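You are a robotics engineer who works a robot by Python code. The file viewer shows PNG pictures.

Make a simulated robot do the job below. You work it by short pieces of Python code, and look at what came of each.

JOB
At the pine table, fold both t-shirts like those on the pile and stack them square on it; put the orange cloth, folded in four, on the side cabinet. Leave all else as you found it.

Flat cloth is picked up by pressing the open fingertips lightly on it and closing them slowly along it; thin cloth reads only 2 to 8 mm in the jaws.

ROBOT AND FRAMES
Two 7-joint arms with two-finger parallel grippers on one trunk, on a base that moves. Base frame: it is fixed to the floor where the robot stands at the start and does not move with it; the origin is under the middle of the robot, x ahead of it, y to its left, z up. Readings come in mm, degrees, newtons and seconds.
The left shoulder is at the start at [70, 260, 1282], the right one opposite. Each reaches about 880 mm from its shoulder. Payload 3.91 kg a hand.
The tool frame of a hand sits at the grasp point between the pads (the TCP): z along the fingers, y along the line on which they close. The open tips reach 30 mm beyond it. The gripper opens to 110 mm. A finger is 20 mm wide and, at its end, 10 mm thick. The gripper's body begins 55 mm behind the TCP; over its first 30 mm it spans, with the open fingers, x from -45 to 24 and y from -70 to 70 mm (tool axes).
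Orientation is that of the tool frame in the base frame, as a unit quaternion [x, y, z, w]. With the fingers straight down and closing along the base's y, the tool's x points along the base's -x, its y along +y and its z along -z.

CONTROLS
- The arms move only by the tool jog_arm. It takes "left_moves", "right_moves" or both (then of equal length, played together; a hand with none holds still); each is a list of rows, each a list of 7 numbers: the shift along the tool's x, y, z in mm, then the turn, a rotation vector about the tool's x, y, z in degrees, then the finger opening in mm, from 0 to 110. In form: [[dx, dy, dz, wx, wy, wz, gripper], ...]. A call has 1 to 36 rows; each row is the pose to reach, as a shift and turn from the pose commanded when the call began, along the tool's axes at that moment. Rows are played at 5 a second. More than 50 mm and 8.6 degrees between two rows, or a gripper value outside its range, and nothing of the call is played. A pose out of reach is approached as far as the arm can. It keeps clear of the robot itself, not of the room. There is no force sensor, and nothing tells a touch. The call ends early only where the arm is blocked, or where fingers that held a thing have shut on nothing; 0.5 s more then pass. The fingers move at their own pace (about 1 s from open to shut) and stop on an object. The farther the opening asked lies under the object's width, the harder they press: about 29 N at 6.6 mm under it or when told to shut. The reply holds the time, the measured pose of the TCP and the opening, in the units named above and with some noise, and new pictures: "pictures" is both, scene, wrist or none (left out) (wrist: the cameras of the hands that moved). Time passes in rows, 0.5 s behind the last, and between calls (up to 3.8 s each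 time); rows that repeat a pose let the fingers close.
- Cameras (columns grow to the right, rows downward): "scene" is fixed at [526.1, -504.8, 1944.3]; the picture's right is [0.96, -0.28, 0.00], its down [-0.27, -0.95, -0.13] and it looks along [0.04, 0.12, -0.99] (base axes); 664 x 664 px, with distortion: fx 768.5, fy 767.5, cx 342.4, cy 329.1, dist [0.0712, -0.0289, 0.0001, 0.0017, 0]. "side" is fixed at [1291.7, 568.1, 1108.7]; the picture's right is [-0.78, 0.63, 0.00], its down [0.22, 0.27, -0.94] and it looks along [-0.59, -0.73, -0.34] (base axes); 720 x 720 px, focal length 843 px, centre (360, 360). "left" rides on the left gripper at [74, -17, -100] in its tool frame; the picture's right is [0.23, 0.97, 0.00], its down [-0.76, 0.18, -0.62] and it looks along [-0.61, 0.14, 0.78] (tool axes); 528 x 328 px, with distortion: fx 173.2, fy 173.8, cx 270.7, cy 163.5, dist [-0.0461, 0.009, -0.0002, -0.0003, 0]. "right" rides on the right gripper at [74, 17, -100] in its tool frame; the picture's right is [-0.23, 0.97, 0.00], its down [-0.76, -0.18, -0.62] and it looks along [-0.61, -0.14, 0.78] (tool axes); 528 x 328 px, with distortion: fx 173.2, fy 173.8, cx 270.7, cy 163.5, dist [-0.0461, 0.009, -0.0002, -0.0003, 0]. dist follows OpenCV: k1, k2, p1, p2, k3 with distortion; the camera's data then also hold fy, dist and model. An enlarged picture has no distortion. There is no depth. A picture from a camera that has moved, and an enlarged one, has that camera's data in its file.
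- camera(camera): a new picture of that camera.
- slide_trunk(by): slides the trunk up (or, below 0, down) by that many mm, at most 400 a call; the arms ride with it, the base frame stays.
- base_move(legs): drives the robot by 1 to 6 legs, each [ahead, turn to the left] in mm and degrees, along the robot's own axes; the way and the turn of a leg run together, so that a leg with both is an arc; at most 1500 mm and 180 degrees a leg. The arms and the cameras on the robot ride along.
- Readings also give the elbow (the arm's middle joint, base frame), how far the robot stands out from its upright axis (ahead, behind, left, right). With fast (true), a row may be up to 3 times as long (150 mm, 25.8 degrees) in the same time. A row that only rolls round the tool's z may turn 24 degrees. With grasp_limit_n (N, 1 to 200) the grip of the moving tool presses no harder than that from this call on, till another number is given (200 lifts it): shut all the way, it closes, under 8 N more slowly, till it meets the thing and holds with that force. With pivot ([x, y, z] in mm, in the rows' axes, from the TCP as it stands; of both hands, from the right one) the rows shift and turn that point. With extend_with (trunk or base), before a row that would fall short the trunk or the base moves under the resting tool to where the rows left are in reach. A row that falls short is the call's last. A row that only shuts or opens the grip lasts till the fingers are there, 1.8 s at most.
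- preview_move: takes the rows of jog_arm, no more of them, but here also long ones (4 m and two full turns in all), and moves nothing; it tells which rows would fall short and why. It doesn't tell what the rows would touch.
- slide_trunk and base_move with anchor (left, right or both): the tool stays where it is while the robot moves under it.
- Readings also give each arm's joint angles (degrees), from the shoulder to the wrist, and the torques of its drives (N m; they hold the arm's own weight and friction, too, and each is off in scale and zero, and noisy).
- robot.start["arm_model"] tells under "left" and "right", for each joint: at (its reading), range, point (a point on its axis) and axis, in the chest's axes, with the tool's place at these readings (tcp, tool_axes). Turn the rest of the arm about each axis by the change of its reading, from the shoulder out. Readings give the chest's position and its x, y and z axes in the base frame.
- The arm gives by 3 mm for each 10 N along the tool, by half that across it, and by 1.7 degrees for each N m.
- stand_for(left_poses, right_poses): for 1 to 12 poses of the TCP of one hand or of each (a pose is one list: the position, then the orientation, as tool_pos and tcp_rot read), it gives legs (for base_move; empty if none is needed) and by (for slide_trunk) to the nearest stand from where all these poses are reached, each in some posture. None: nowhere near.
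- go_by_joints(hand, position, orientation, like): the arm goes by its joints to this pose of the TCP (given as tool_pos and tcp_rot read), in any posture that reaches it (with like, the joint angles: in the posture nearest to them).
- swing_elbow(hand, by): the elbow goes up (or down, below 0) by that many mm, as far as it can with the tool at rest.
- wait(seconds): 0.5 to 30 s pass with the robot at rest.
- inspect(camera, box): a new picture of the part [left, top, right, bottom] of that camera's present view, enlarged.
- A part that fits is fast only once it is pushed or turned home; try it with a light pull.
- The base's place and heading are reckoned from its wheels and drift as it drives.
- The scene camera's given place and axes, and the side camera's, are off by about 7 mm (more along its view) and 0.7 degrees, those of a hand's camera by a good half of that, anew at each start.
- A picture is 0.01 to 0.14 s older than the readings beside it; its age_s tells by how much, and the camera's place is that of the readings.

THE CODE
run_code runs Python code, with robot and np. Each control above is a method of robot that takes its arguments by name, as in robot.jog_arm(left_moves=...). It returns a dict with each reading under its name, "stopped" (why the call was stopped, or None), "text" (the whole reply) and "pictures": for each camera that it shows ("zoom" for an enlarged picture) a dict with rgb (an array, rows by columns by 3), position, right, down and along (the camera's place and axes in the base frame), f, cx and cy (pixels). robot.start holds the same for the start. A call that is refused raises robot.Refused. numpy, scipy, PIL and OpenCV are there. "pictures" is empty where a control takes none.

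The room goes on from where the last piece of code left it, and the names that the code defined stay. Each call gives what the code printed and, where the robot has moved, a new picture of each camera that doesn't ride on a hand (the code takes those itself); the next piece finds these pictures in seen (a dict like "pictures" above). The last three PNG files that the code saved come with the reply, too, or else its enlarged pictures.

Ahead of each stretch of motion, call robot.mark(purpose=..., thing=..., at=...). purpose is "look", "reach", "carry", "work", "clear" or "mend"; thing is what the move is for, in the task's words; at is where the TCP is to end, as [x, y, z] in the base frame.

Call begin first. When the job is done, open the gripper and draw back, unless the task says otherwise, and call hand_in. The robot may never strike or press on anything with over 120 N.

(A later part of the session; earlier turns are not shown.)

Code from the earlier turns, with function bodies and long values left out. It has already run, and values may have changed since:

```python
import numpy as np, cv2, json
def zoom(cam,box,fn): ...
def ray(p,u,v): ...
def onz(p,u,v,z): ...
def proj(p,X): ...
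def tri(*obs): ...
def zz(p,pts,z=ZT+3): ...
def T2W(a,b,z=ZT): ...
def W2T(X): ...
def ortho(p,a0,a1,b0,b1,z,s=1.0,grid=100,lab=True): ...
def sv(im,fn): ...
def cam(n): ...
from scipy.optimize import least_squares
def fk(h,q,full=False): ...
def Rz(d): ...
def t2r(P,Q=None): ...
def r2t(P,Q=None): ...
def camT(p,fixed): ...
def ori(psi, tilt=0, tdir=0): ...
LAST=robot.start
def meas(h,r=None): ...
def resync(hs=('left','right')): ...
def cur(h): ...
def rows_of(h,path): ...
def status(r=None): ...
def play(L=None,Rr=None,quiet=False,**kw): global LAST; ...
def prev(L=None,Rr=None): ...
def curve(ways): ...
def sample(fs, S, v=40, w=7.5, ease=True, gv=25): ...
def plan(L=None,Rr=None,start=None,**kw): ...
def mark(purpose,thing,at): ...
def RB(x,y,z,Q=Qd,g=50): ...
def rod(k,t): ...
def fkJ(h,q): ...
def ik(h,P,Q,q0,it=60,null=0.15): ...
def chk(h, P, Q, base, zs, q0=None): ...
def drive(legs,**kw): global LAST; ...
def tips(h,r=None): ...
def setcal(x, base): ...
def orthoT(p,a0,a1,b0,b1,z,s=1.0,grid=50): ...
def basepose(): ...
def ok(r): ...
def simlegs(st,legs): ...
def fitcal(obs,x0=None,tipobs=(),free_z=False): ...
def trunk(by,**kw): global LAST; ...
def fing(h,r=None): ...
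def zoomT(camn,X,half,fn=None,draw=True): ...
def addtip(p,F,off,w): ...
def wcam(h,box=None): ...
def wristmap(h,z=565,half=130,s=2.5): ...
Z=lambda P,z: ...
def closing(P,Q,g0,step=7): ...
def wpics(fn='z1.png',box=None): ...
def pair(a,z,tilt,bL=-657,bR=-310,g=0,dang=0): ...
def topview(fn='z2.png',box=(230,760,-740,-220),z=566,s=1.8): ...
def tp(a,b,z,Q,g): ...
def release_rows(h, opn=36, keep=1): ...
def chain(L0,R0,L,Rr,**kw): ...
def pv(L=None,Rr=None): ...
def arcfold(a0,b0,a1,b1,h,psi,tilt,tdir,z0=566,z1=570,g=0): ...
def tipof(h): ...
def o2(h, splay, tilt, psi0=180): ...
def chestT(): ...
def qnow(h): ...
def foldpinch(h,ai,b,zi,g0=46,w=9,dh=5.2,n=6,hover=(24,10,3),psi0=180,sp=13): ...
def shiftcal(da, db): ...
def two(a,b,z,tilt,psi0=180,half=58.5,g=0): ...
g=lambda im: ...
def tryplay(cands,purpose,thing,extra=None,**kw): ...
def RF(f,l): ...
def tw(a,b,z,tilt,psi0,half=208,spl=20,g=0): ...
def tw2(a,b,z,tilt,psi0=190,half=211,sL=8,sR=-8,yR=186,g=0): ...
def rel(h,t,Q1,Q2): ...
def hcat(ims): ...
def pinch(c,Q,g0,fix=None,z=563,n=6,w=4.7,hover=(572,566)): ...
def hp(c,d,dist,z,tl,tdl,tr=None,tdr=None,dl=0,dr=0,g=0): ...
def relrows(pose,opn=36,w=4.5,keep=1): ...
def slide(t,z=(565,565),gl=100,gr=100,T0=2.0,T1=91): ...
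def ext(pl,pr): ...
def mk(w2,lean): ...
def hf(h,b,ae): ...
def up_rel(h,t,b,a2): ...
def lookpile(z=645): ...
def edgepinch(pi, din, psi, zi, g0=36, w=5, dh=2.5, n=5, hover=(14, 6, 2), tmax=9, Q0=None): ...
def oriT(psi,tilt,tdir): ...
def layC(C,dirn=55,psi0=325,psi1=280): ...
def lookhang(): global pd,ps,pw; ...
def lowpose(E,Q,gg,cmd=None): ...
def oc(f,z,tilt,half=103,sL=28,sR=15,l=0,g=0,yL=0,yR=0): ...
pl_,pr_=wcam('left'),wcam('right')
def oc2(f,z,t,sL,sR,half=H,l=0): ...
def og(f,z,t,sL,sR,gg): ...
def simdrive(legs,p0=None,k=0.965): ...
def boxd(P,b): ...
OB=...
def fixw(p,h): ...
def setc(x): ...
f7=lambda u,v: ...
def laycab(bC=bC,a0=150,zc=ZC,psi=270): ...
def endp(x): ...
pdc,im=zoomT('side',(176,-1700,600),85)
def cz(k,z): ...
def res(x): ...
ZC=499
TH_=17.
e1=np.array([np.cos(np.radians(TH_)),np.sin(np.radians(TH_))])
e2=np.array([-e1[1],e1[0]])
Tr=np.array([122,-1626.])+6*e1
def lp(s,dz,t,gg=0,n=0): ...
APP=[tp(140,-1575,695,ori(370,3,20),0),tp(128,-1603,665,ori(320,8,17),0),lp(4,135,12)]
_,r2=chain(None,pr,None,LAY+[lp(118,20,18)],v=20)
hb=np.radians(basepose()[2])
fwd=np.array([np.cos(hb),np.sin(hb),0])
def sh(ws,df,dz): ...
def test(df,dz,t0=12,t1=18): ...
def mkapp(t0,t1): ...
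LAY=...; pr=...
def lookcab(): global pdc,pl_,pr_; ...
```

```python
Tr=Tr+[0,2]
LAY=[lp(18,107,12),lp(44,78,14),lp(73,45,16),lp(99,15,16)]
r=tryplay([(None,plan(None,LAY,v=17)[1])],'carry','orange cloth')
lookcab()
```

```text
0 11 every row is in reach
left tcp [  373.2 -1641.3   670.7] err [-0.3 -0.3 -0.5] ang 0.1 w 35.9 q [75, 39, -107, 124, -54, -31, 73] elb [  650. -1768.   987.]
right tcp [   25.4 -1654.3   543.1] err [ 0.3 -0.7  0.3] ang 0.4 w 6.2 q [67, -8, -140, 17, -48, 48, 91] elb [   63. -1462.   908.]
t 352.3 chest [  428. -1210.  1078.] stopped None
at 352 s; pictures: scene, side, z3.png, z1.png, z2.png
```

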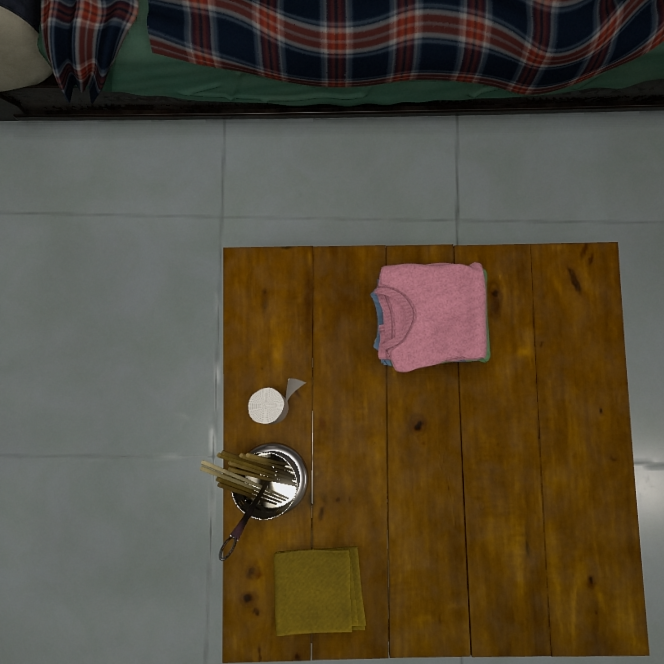

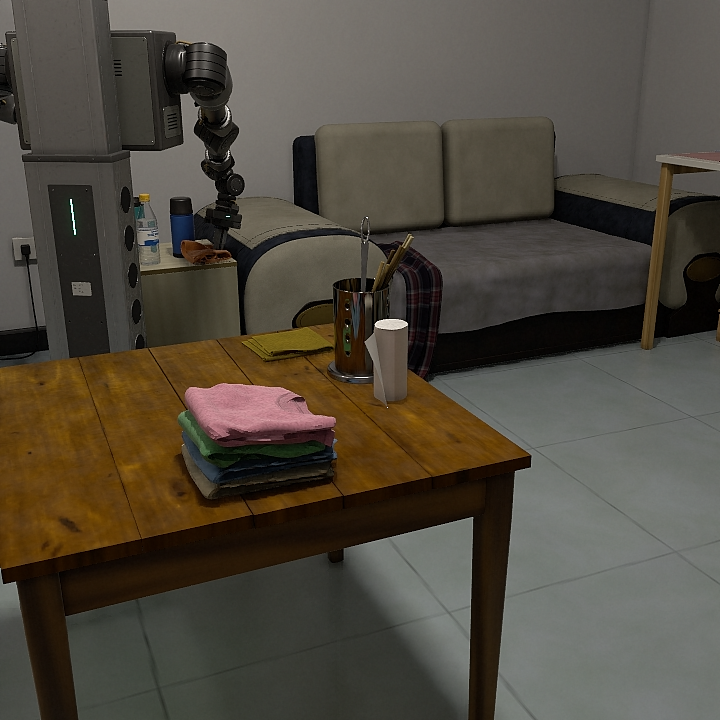

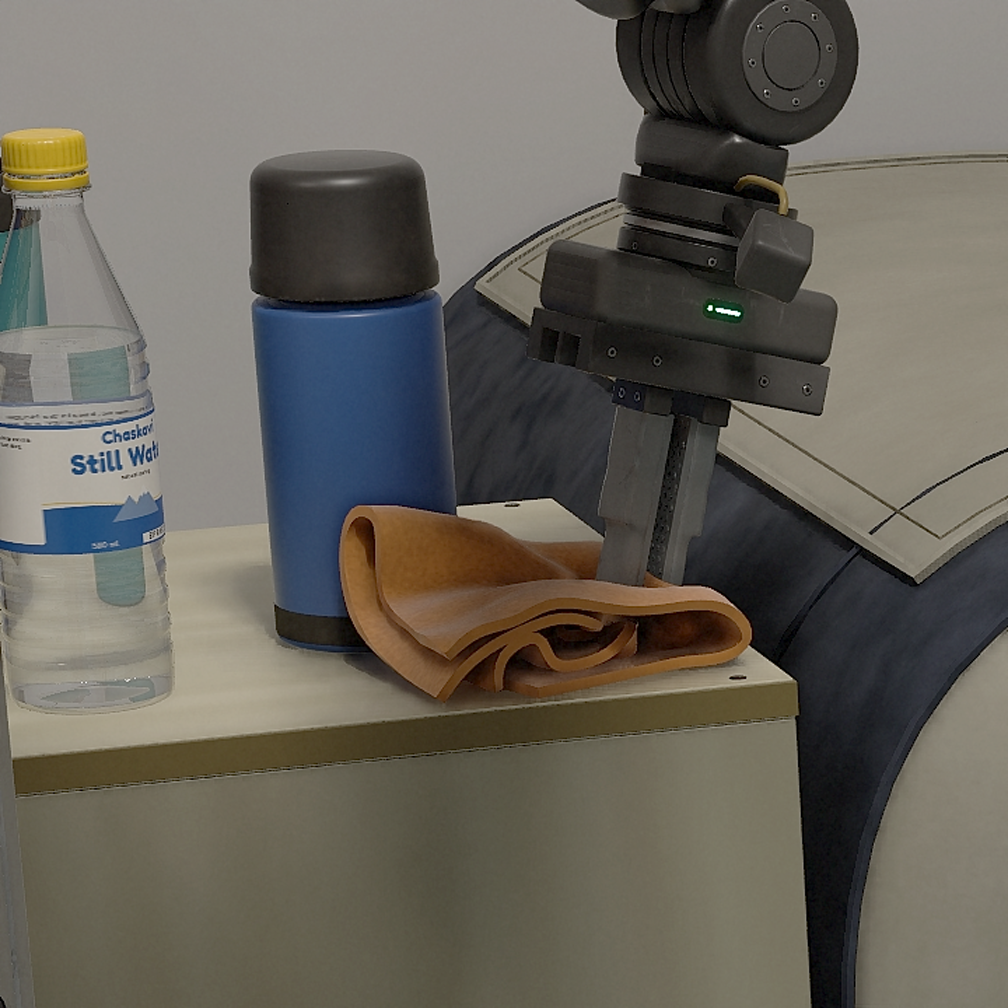

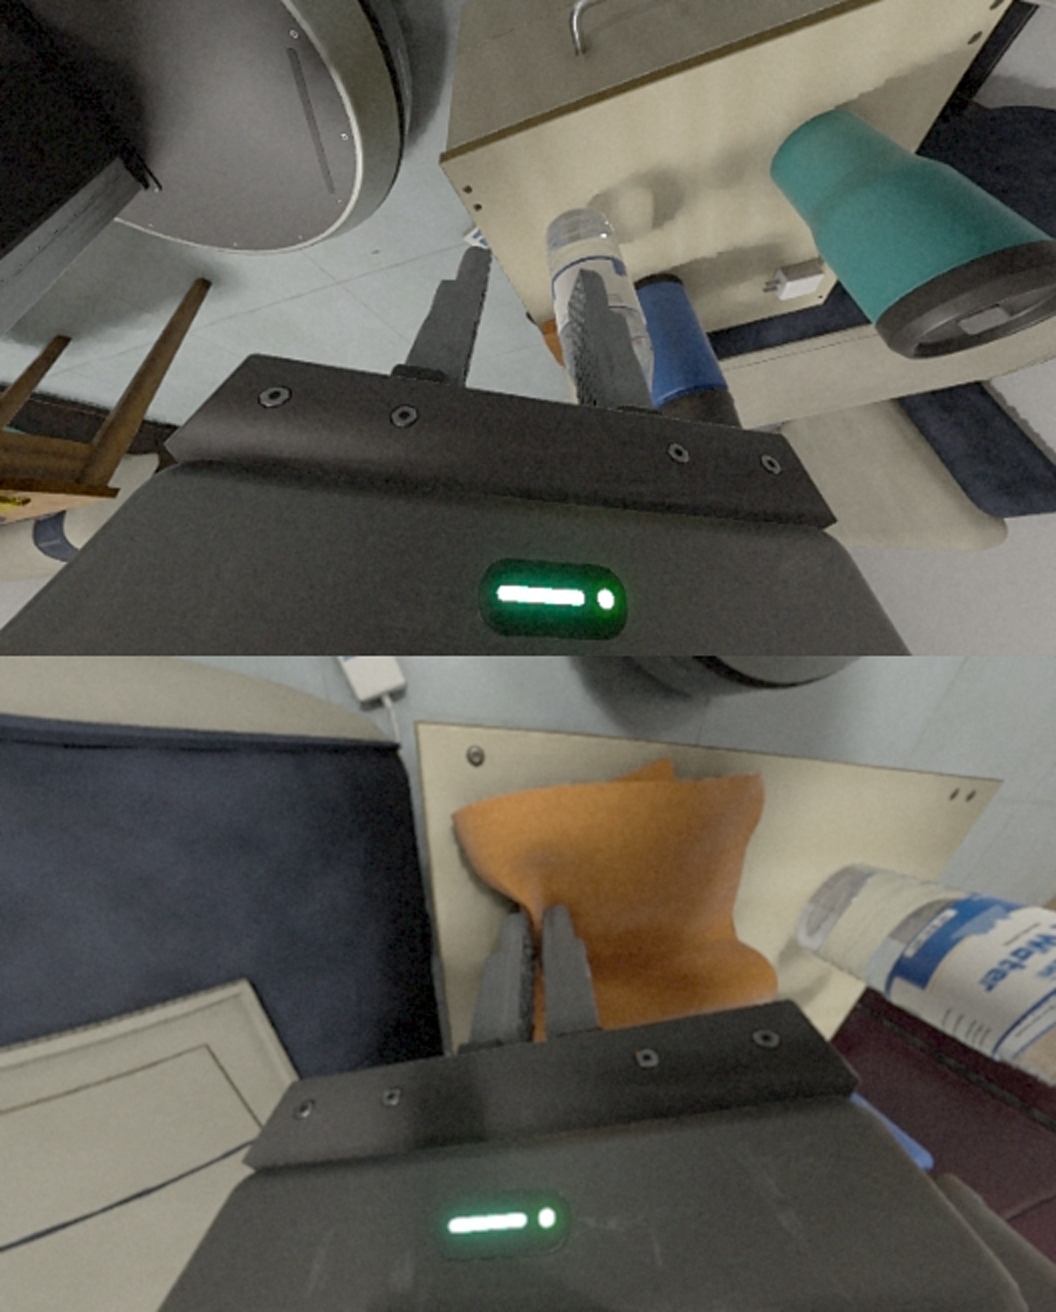

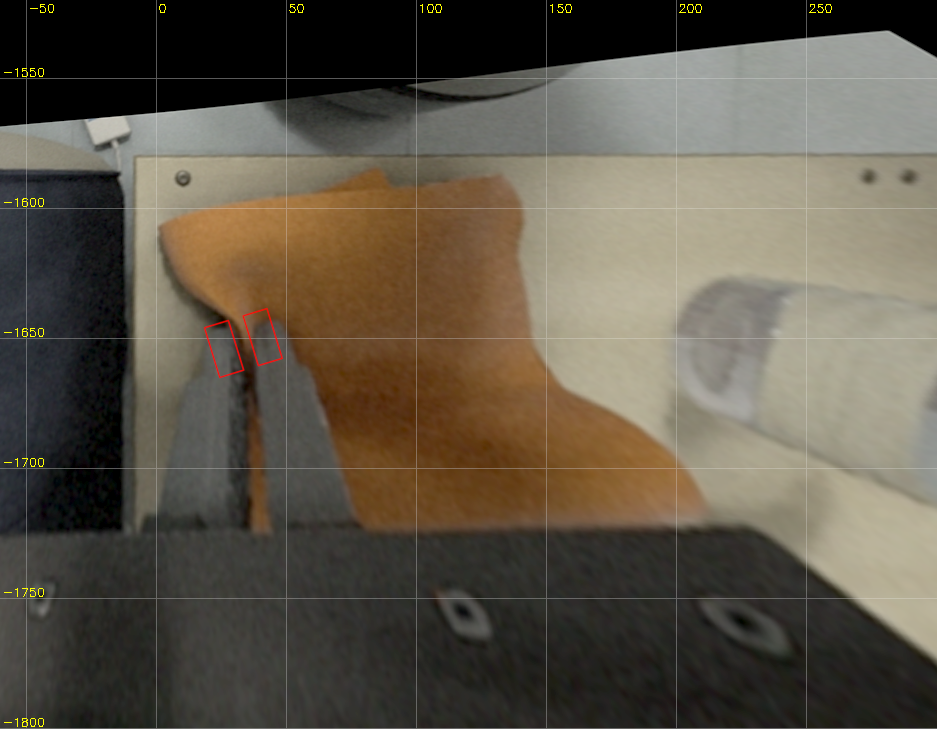

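```python
p,im=zoomT('side',(68,-1615,520),26,draw=False); sv(cv2.resize(g(im),None,fx=1.6,fy=1.6,interpolation=cv2.INTER_CUBIC),'z3.png')
pw=wcam('right',[200,30,420,200]); sv(cv2.resize(g(pw['rgb']),None,fx=2,fy=2,interpolation=cv2.INTER_CUBIC),'z1.png')
```

```text
at 352 s; pictures: z3.png, z1.png
```

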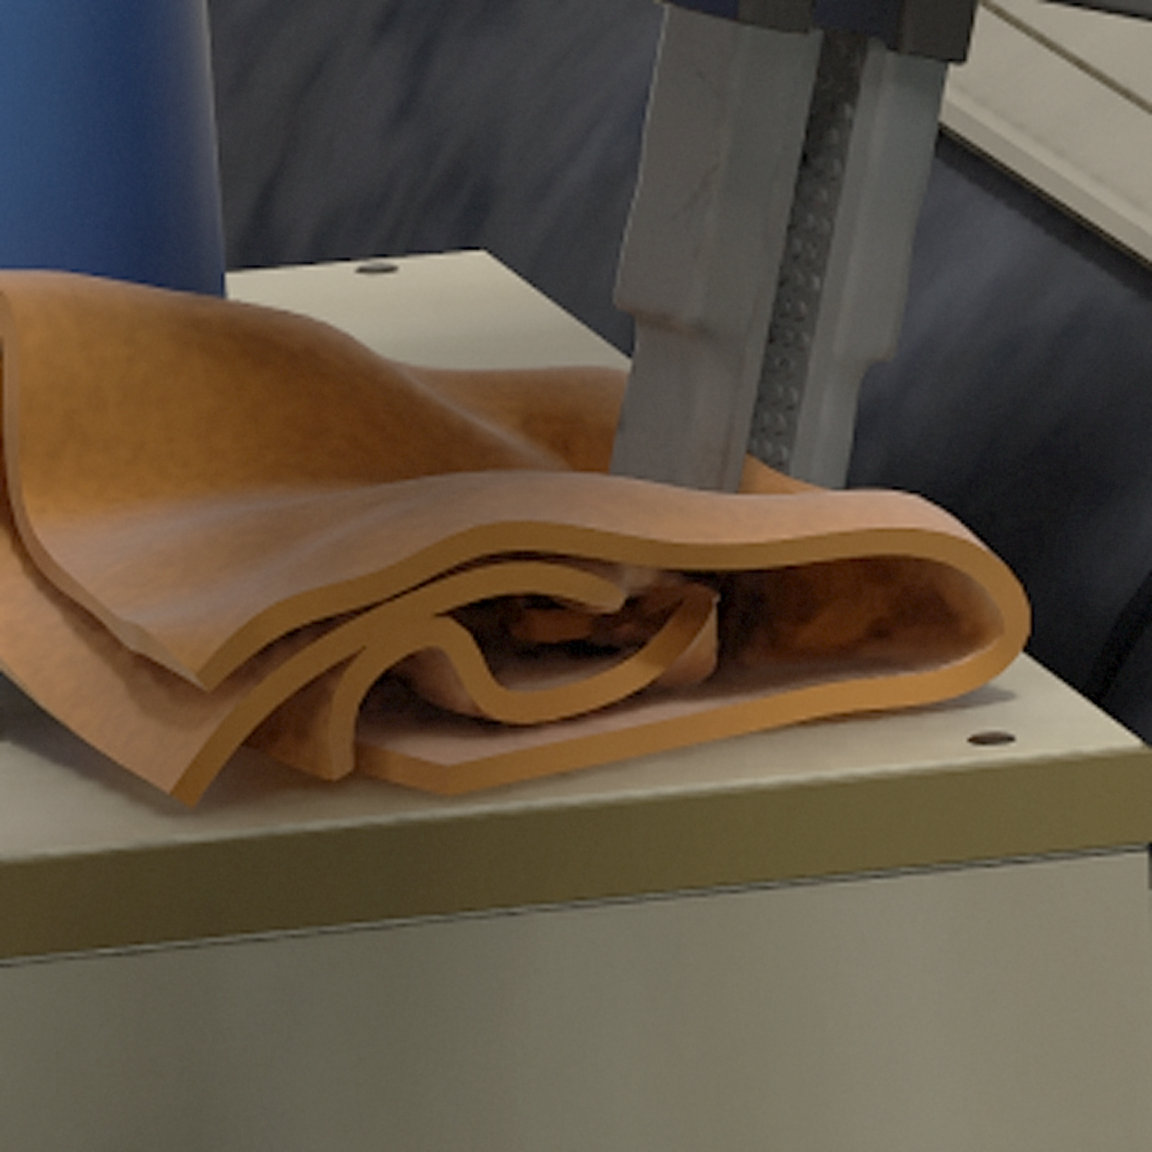

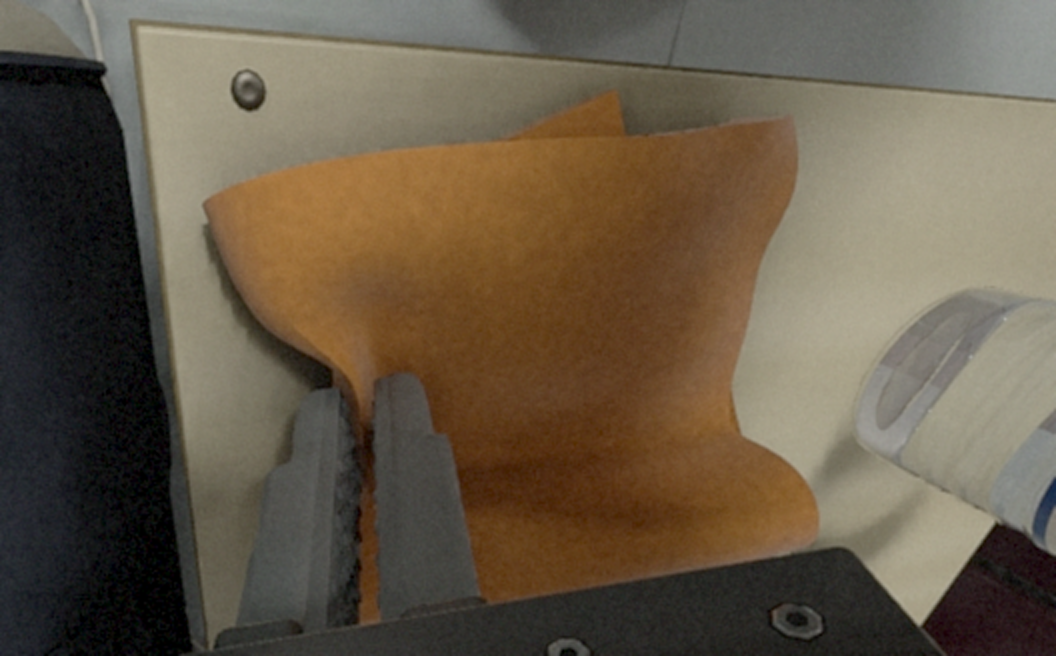

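```python
W=[lp(80,48,15),lp(45,100,11),tp(122,-1596,645,ori(303,5,20),0),tp(150,-1570,655,ori(328,0,20),0)]
r=tryplay([(None,plan(None,W,v=26)[1])],'mend','orange cloth')
if r is not None and not r['stopped']:
    trunk(105); status()
    legs=[[0,-102],[215,-60]]; P=simdrive(legs); print({k:round(float(boxd(P,b).min()-280)) for k,b in OB.items()})
lookcab()
```

```text
0 12 every row is in reach
left tcp [  373.  -1641.4   670.6] err [-0.5 -0.4 -0.6] ang 0.1 w 35.9 q [75, 39, -107, 124, -54, -31, 73] elb [  650. -1768.   987.]
right tcp [  150.2 -1570.5   684.7] err [ 0.2 -0.5 -0.3] ang 0.1 w 5.9 q [85, 7, -111, 98, -69, -8, 93] elb [  -35. -1457.  1037.]
t 355.3 chest [  427. -1210.  1078.] stopped None
left tcp [  373.  -1641.5   774.5] err [0. 0. 0.] ang 0.0 w 35.9 q [75, 39, -107, 124, -54, -31, 73] elb [  650. -1768.  1091.]
right tcp [  150.1 -1570.4   789.1] err [0. 0. 0.] ang 0.0 w 5.9 q [86, 6, -111, 99, -69, -7, 93] elb [  -35. -1457.  1142.]
t 357.2 chest [  427. -1210.  1183.] stopped None
  leg 0 -102 -> 431 -1209 -218.8
  leg 215 -60 -> 353 -1019 -276.7
{'SE leg': 151, 'NE leg': 702, 'SW leg': 142, 'cab': 108, 'strip': 176, 'fridge': 658}
at 358 s; pictures: scene, side, z3.png, z1.png, z2.png
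```

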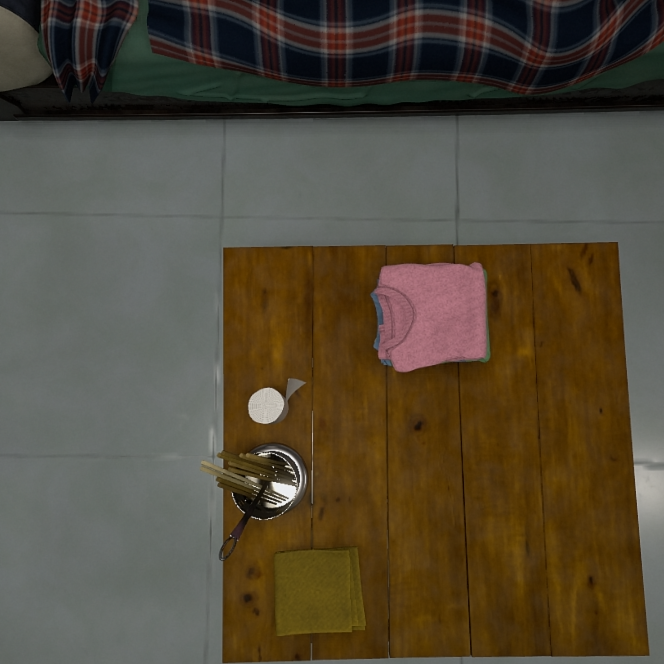

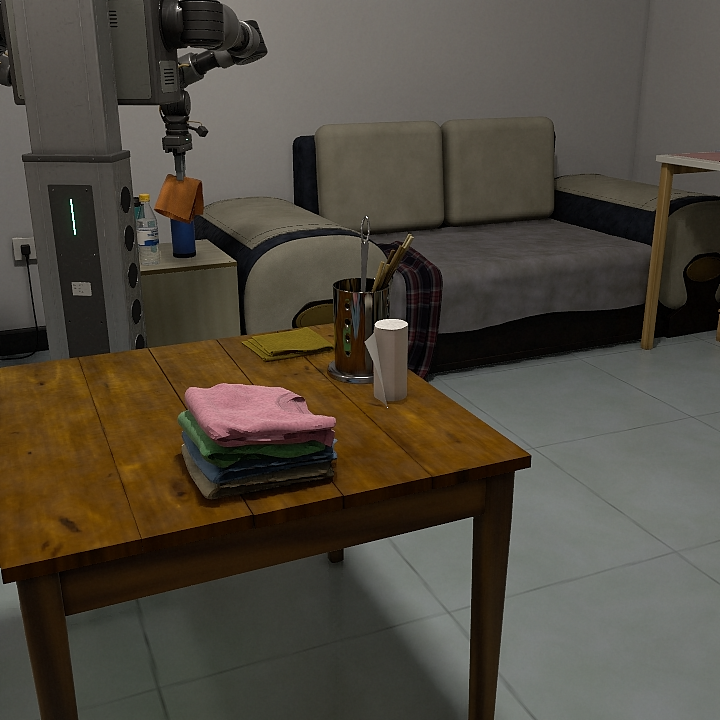

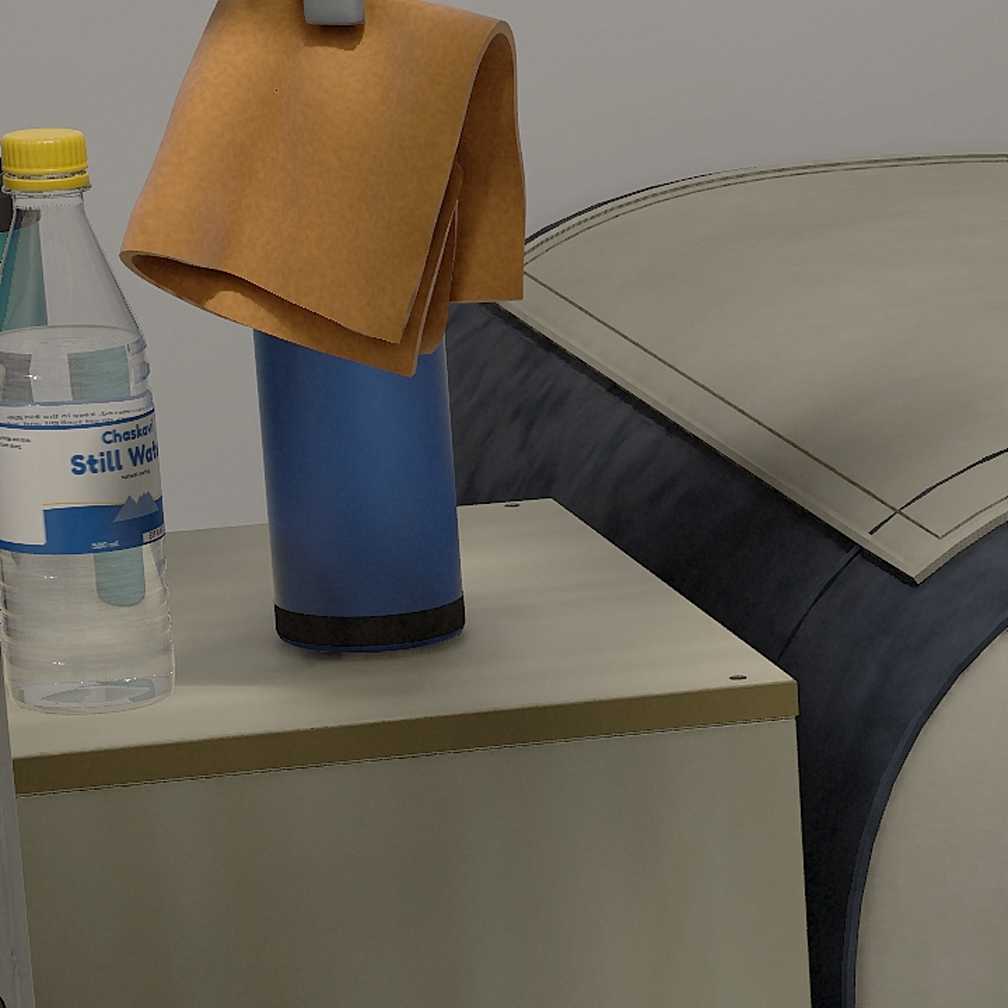

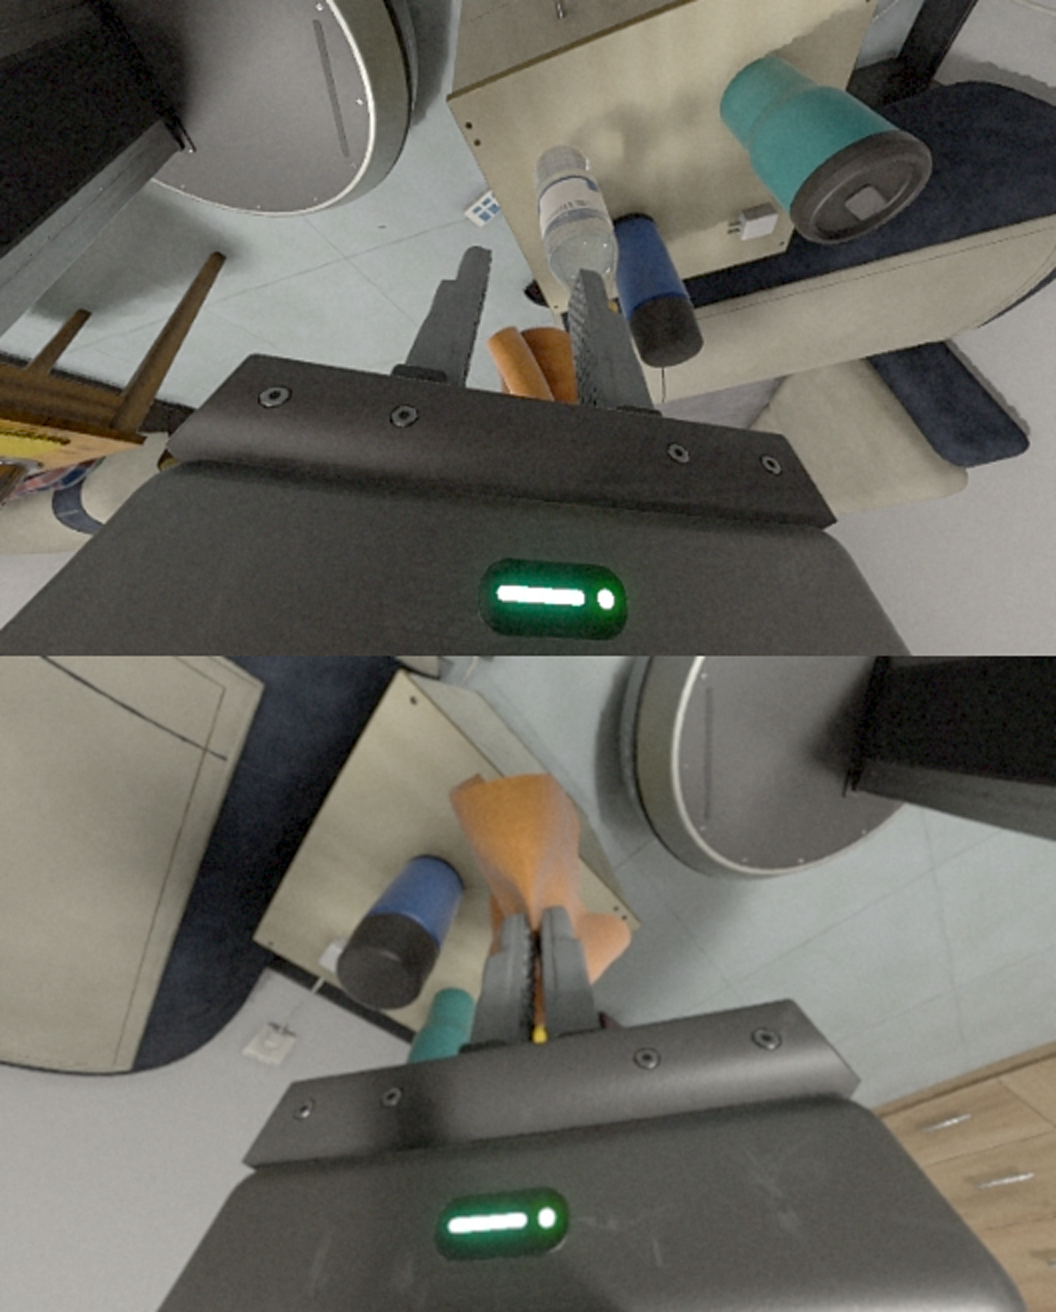

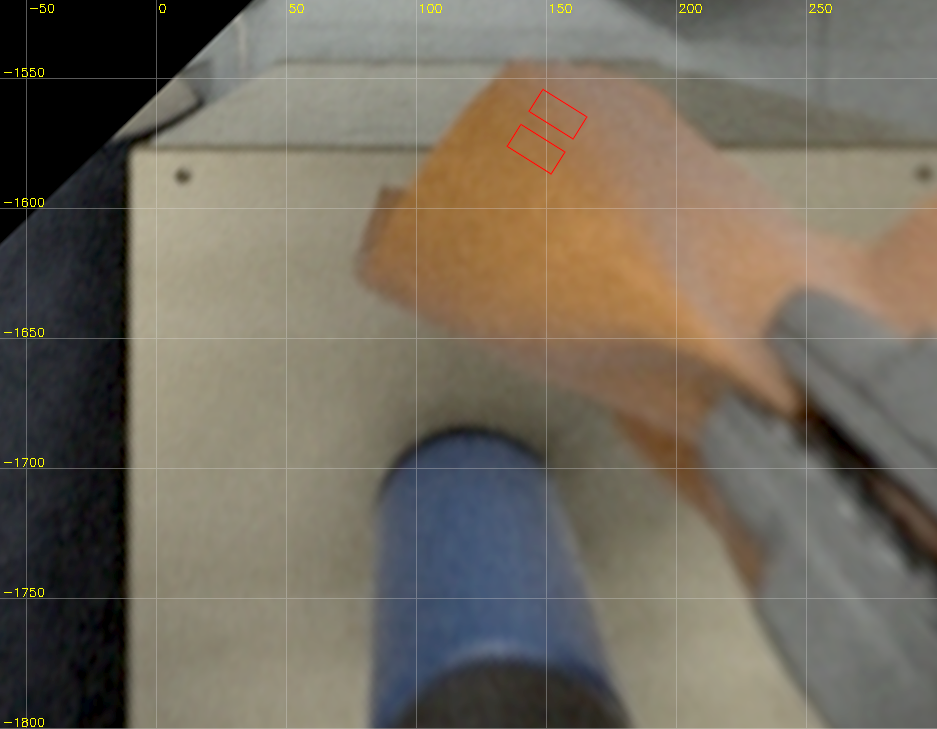

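```python
legs=[[0,-114],[205,-50]]; P=simdrive(legs); print({k:round(float(boxd(P,b).min()-280)) for k,b in OB.items()})
mark('mend','orange cloth',(470,-560,605)); r=drive(legs); status()
rawL,rawR=cam('left'),cam('right')
ps,im=zoomT('scene',(380,-600,700),150); sv(g(im),'z2.png'); pd,im=zoomT('side',(380,-600,720),130); sv(g(im),'z3.png')
sv(np.hstack([orthoT(fixw(p,h),100,740,-760,-220,563,1.1,50) for p,h in ((rawL,'left'),(rawR,'right'))]),'z1.png')
```

```text
leg 0 -114 -> 431 -1209 -230.4
  leg 205 -50 -> 378 -1018 -278.6
{'SE leg': 134, 'NE leg': 694, 'SW leg': 158, 'cab': 108, 'strip': 188, 'fridge': 658}
base [  382. -1016.    -5.] 80.43401593242257 stands [510.0, 280.0, 550.0, 340.0] None
left tcp [ 275.3 -592.   775.3] err [0. 0. 0.] ang 0.0 w 35.9 q [75, 39, -107, 124, -54, -31, 73] elb [ -28. -571. 1091.]
right tcp [ 508.9 -579.9  789.9] err [0. 0. 0.] ang 0.0 w 4.3 q [86, 6, -111, 99, -69, -7, 93] elb [ 723. -621. 1142.]
t 365.3 chest [  377. -1015.  1183.] stopped None
at 366 s; pictures: scene, side, z2.png, z3.png, z1.png
```

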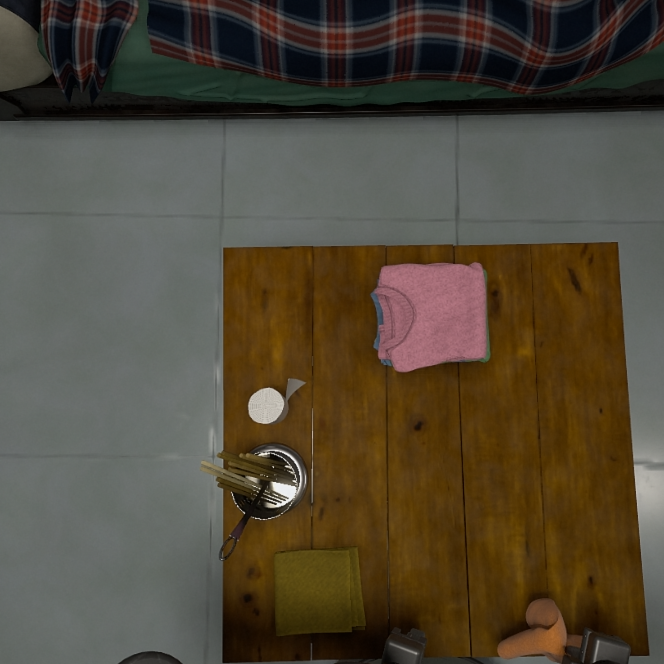

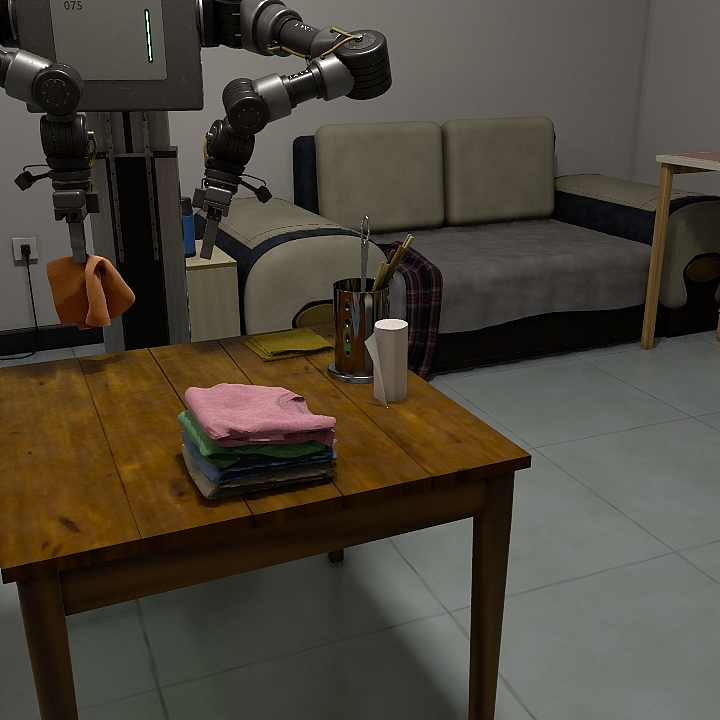

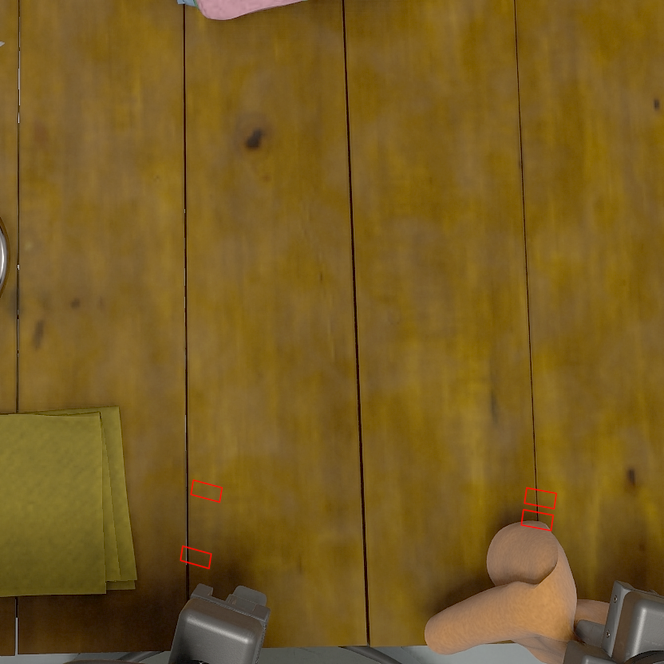

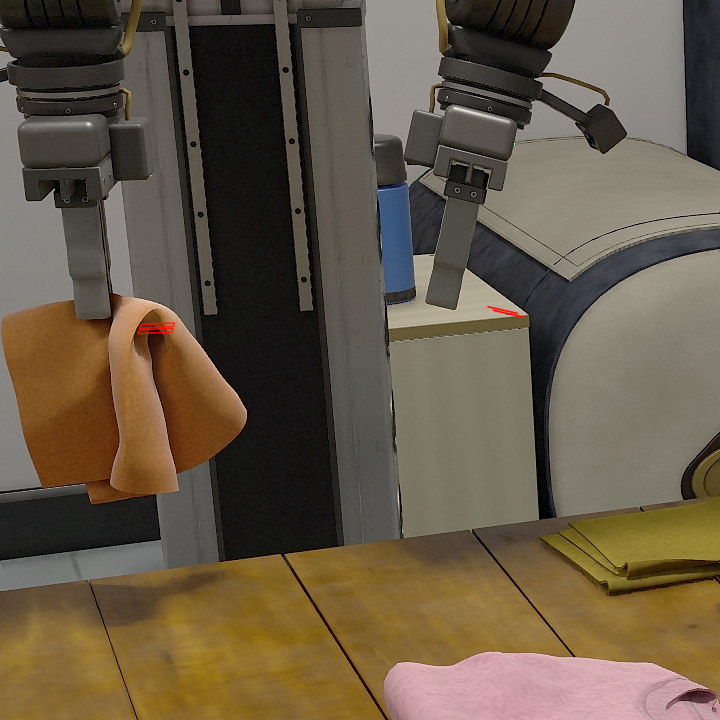

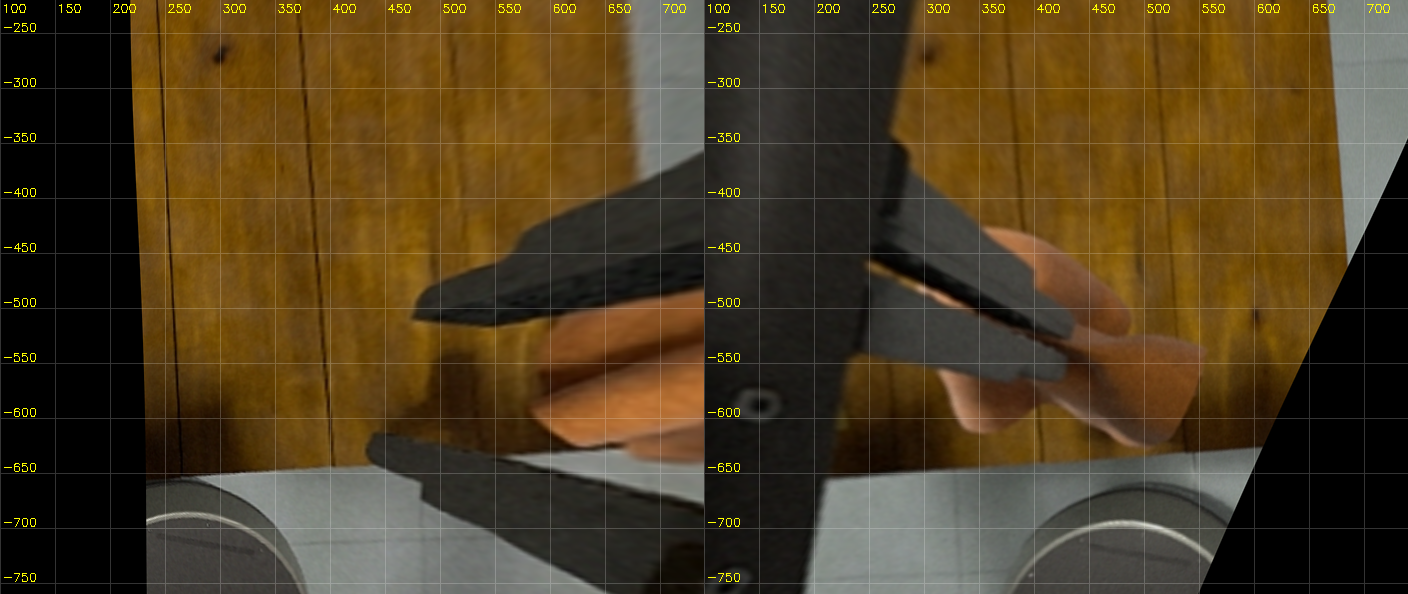

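```python
L,Rr=fixw(rawL,'left'),fixw(rawR,'right')
obs=[('left',proj(L,np.array([299,-271,563.]))[0],(345,-331,563)),('right',proj(Rr,np.array([304,-271,563.]))[0],(345,-331,563)),('right',proj(Rr,np.array([602,-508,563.]))[0],(631,-598,563)),
     ('left',proj(L,np.array([402,-643,563.]))[0],(422,-719,563)),('left',proj(L,np.array([264,-654,563.]))[0],(283,-720,563)),('right',proj(Rr,np.array([539,-630,563.]))[0],(557,-718,563))]
base_r=np.array([*LAST['robot x, y, heading'][:2],0.]); hr=LAST['robot x, y, heading'][2]
def res(x):
    setc(x); c={'left':fixw(rawL,'left'),'right':fixw(rawR,'right')}
    return np.concatenate([proj(c[h],np.array(X,float))[0]-uv for h,uv,X in obs])
f=least_squares(res,[372,-1084,76],x_scale=[10,10,1]); setc(f.x); print(f.x.round(1),np.round(f.fun,1)); status()
pd,im=zoomT('side',tipof('right')-[0,0,50],60); sv(cv2.resize(g(im),None,fx=1.3,fy=1.3),'z3.png'); ps,im=zoomT('scene',tipof('right')-[0,-20,50],55); sv(g(im),'z2.png')
pw=wcam('right',[160,30,380,200]); sv(cv2.resize(g(pw['rgb']),None,fx=1.6,fy=1.6),'z1.png')
```

```text
[  375.  -1088.4    76.4] [ 3.8  0.5 -1.4  1.7 -0.2 -1.3 -0.4  0.6 -0.4  0.8  2.3 -0.5]
left tcp [ 297.8 -658.1  775.3] err [0. 0. 0.] ang 0.0 w 35.9 q [75, 39, -107, 124, -54, -31, 73] elb [  -3. -616. 1091.]
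right tcp [ 531.6 -662.3  789.9] err [0. 0. 0.] ang 0.0 w 4.3 q [86, 6, -111, 99, -69, -7, 93] elb [ 743. -718. 1142.]
t 365.3 chest [  370. -1087.  1183.] stopped None
at 367 s; pictures: z3.png, z2.png, z1.png
```

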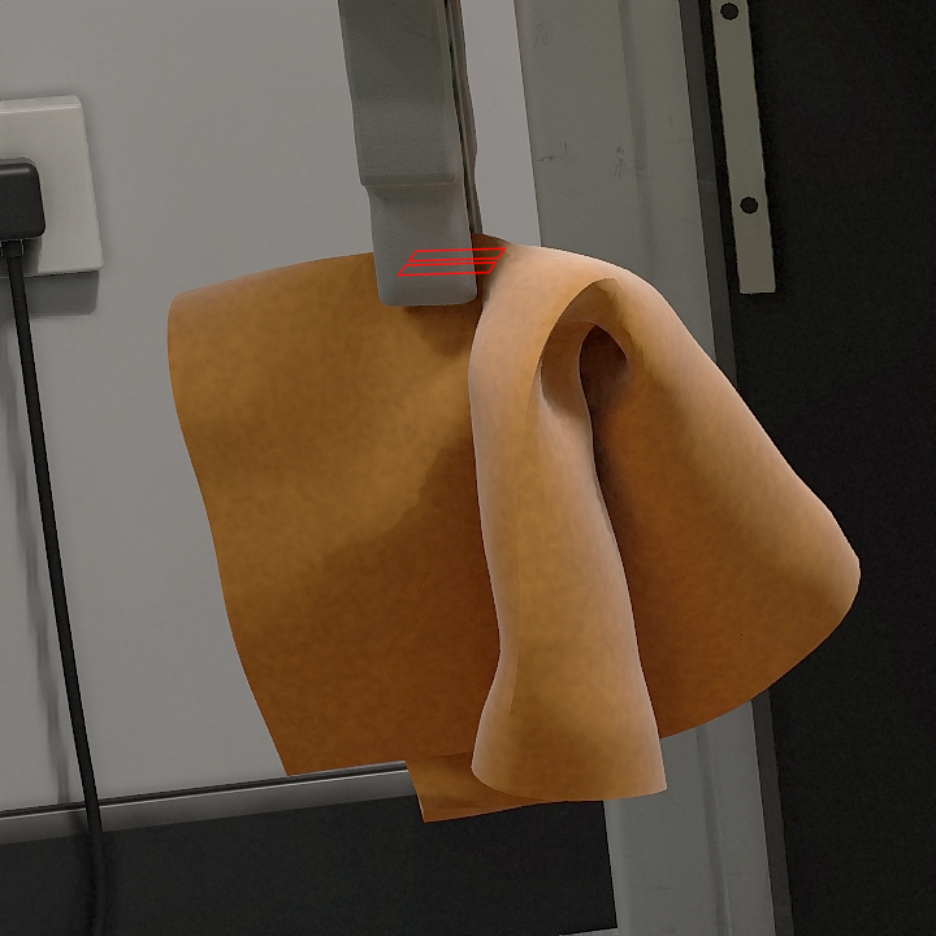

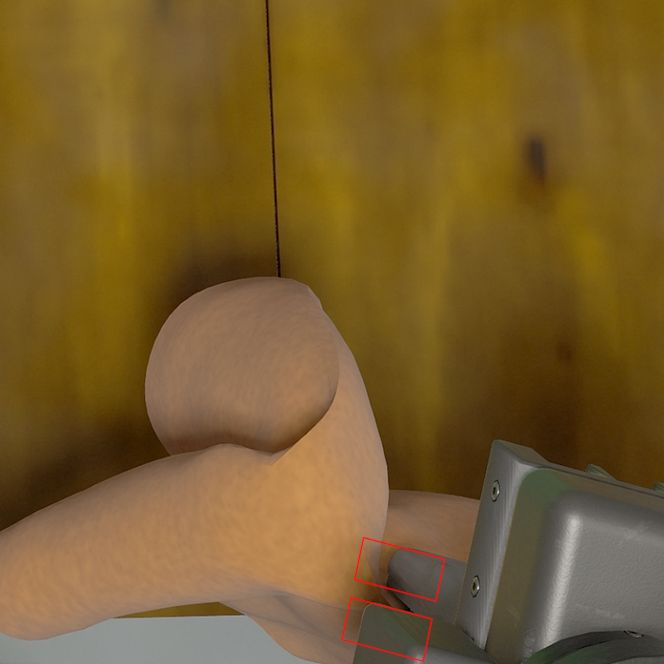

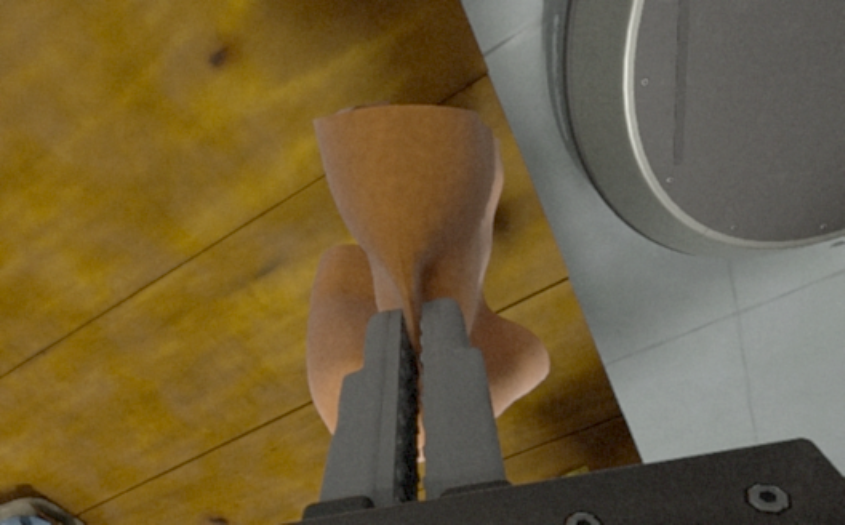

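```python
shiftcal(3,0)
mark('mend','orange cloth',(520,-540,607)); r=drive([[105,0]]); status()
HD=basepose()[2]%360; fw=np.array([np.cos(np.radians(HD)),np.sin(np.radians(HD))]); lf=np.array([-fw[1],fw[0]])
def rp(f,l,z,Q,gg=0): return tp(*RF(f,l),z,Q,gg)
cands=[]
for te in (14,8):
    W=[rp(385,-30,725,ori(HD+90,4,HD+180)),rp(378,-12,690,ori(HD+90,6,HD+180)),rp(412,-10,652,ori(HD+90,te*.7,HD+180)),rp(450,-10,614,ori(HD+90,te,HD+180)),rp(487,-10,582,ori(HD+90,te,HD+180))]
    cands.append((None,plan(None,W,v=24)[1]))
r=tryplay(cands,'mend','orange cloth')
def looktab(X=(500,-580,580),half=55):
    global ps,pd,pl_,pr_
    ps,im=zoomT('scene',X,half+8,draw=False); sv(cv2.resize(g(im),None,fx=1.5,fy=1.5,interpolation=cv2.INTER_CUBIC),'z2.png')
    pd,im=zoomT('side',X,half,draw=False); sv(cv2.resize(g(im),None,fx=1.3,fy=1.3,interpolation=cv2.INTER_CUBIC),'z3.png')
    pl_,pr_=wcam('left'),wcam('right'); sv(cv2.resize(np.vstack([g(pl_['rgb']),g(pr_['rgb'])]),None,fx=2,fy=2,interpolation=cv2.INTER_CUBIC),'z1.png')
looktab()
```

```text
base [ 399. -983.   -5.] 76.33275148434342 stands [510.0, 280.0, 550.0, 340.0] None
left tcp [ 326.3 -556.1  775.4] err [0. 0. 0.] ang 0.0 w 35.9 q [75, 39, -107, 124, -54, -31, 73] elb [  24. -514. 1091.]
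right tcp [ 560.4 -560.1  790. ] err [0. 0. 0.] ang 0.0 w 4.3 q [86, 6, -111, 99, -69, -7, 93] elb [ 771. -615. 1142.]
t 369.1 chest [ 398. -985. 1183.] stopped None
0 13 every row is in reach
left tcp [ 326.6 -555.6  775.2] err [ 0.3  0.5 -0.2] ang 0.0 w 35.9 q [75, 39, -107, 124, -54, -31, 73] elb [  24. -514. 1091.]
right tcp [ 525.6 -504.7  610.6] err [ 0.1  0.5 -0.5] ang 0.2 w 4.3 q [63, -21, -144, 24, -52, 36, 64] elb [ 590. -653. 1002.]
t 372.6 chest [ 399. -985. 1183.] stopped None
at 373 s; pictures: scene, side, z2.png, z3.png, z1.png
```

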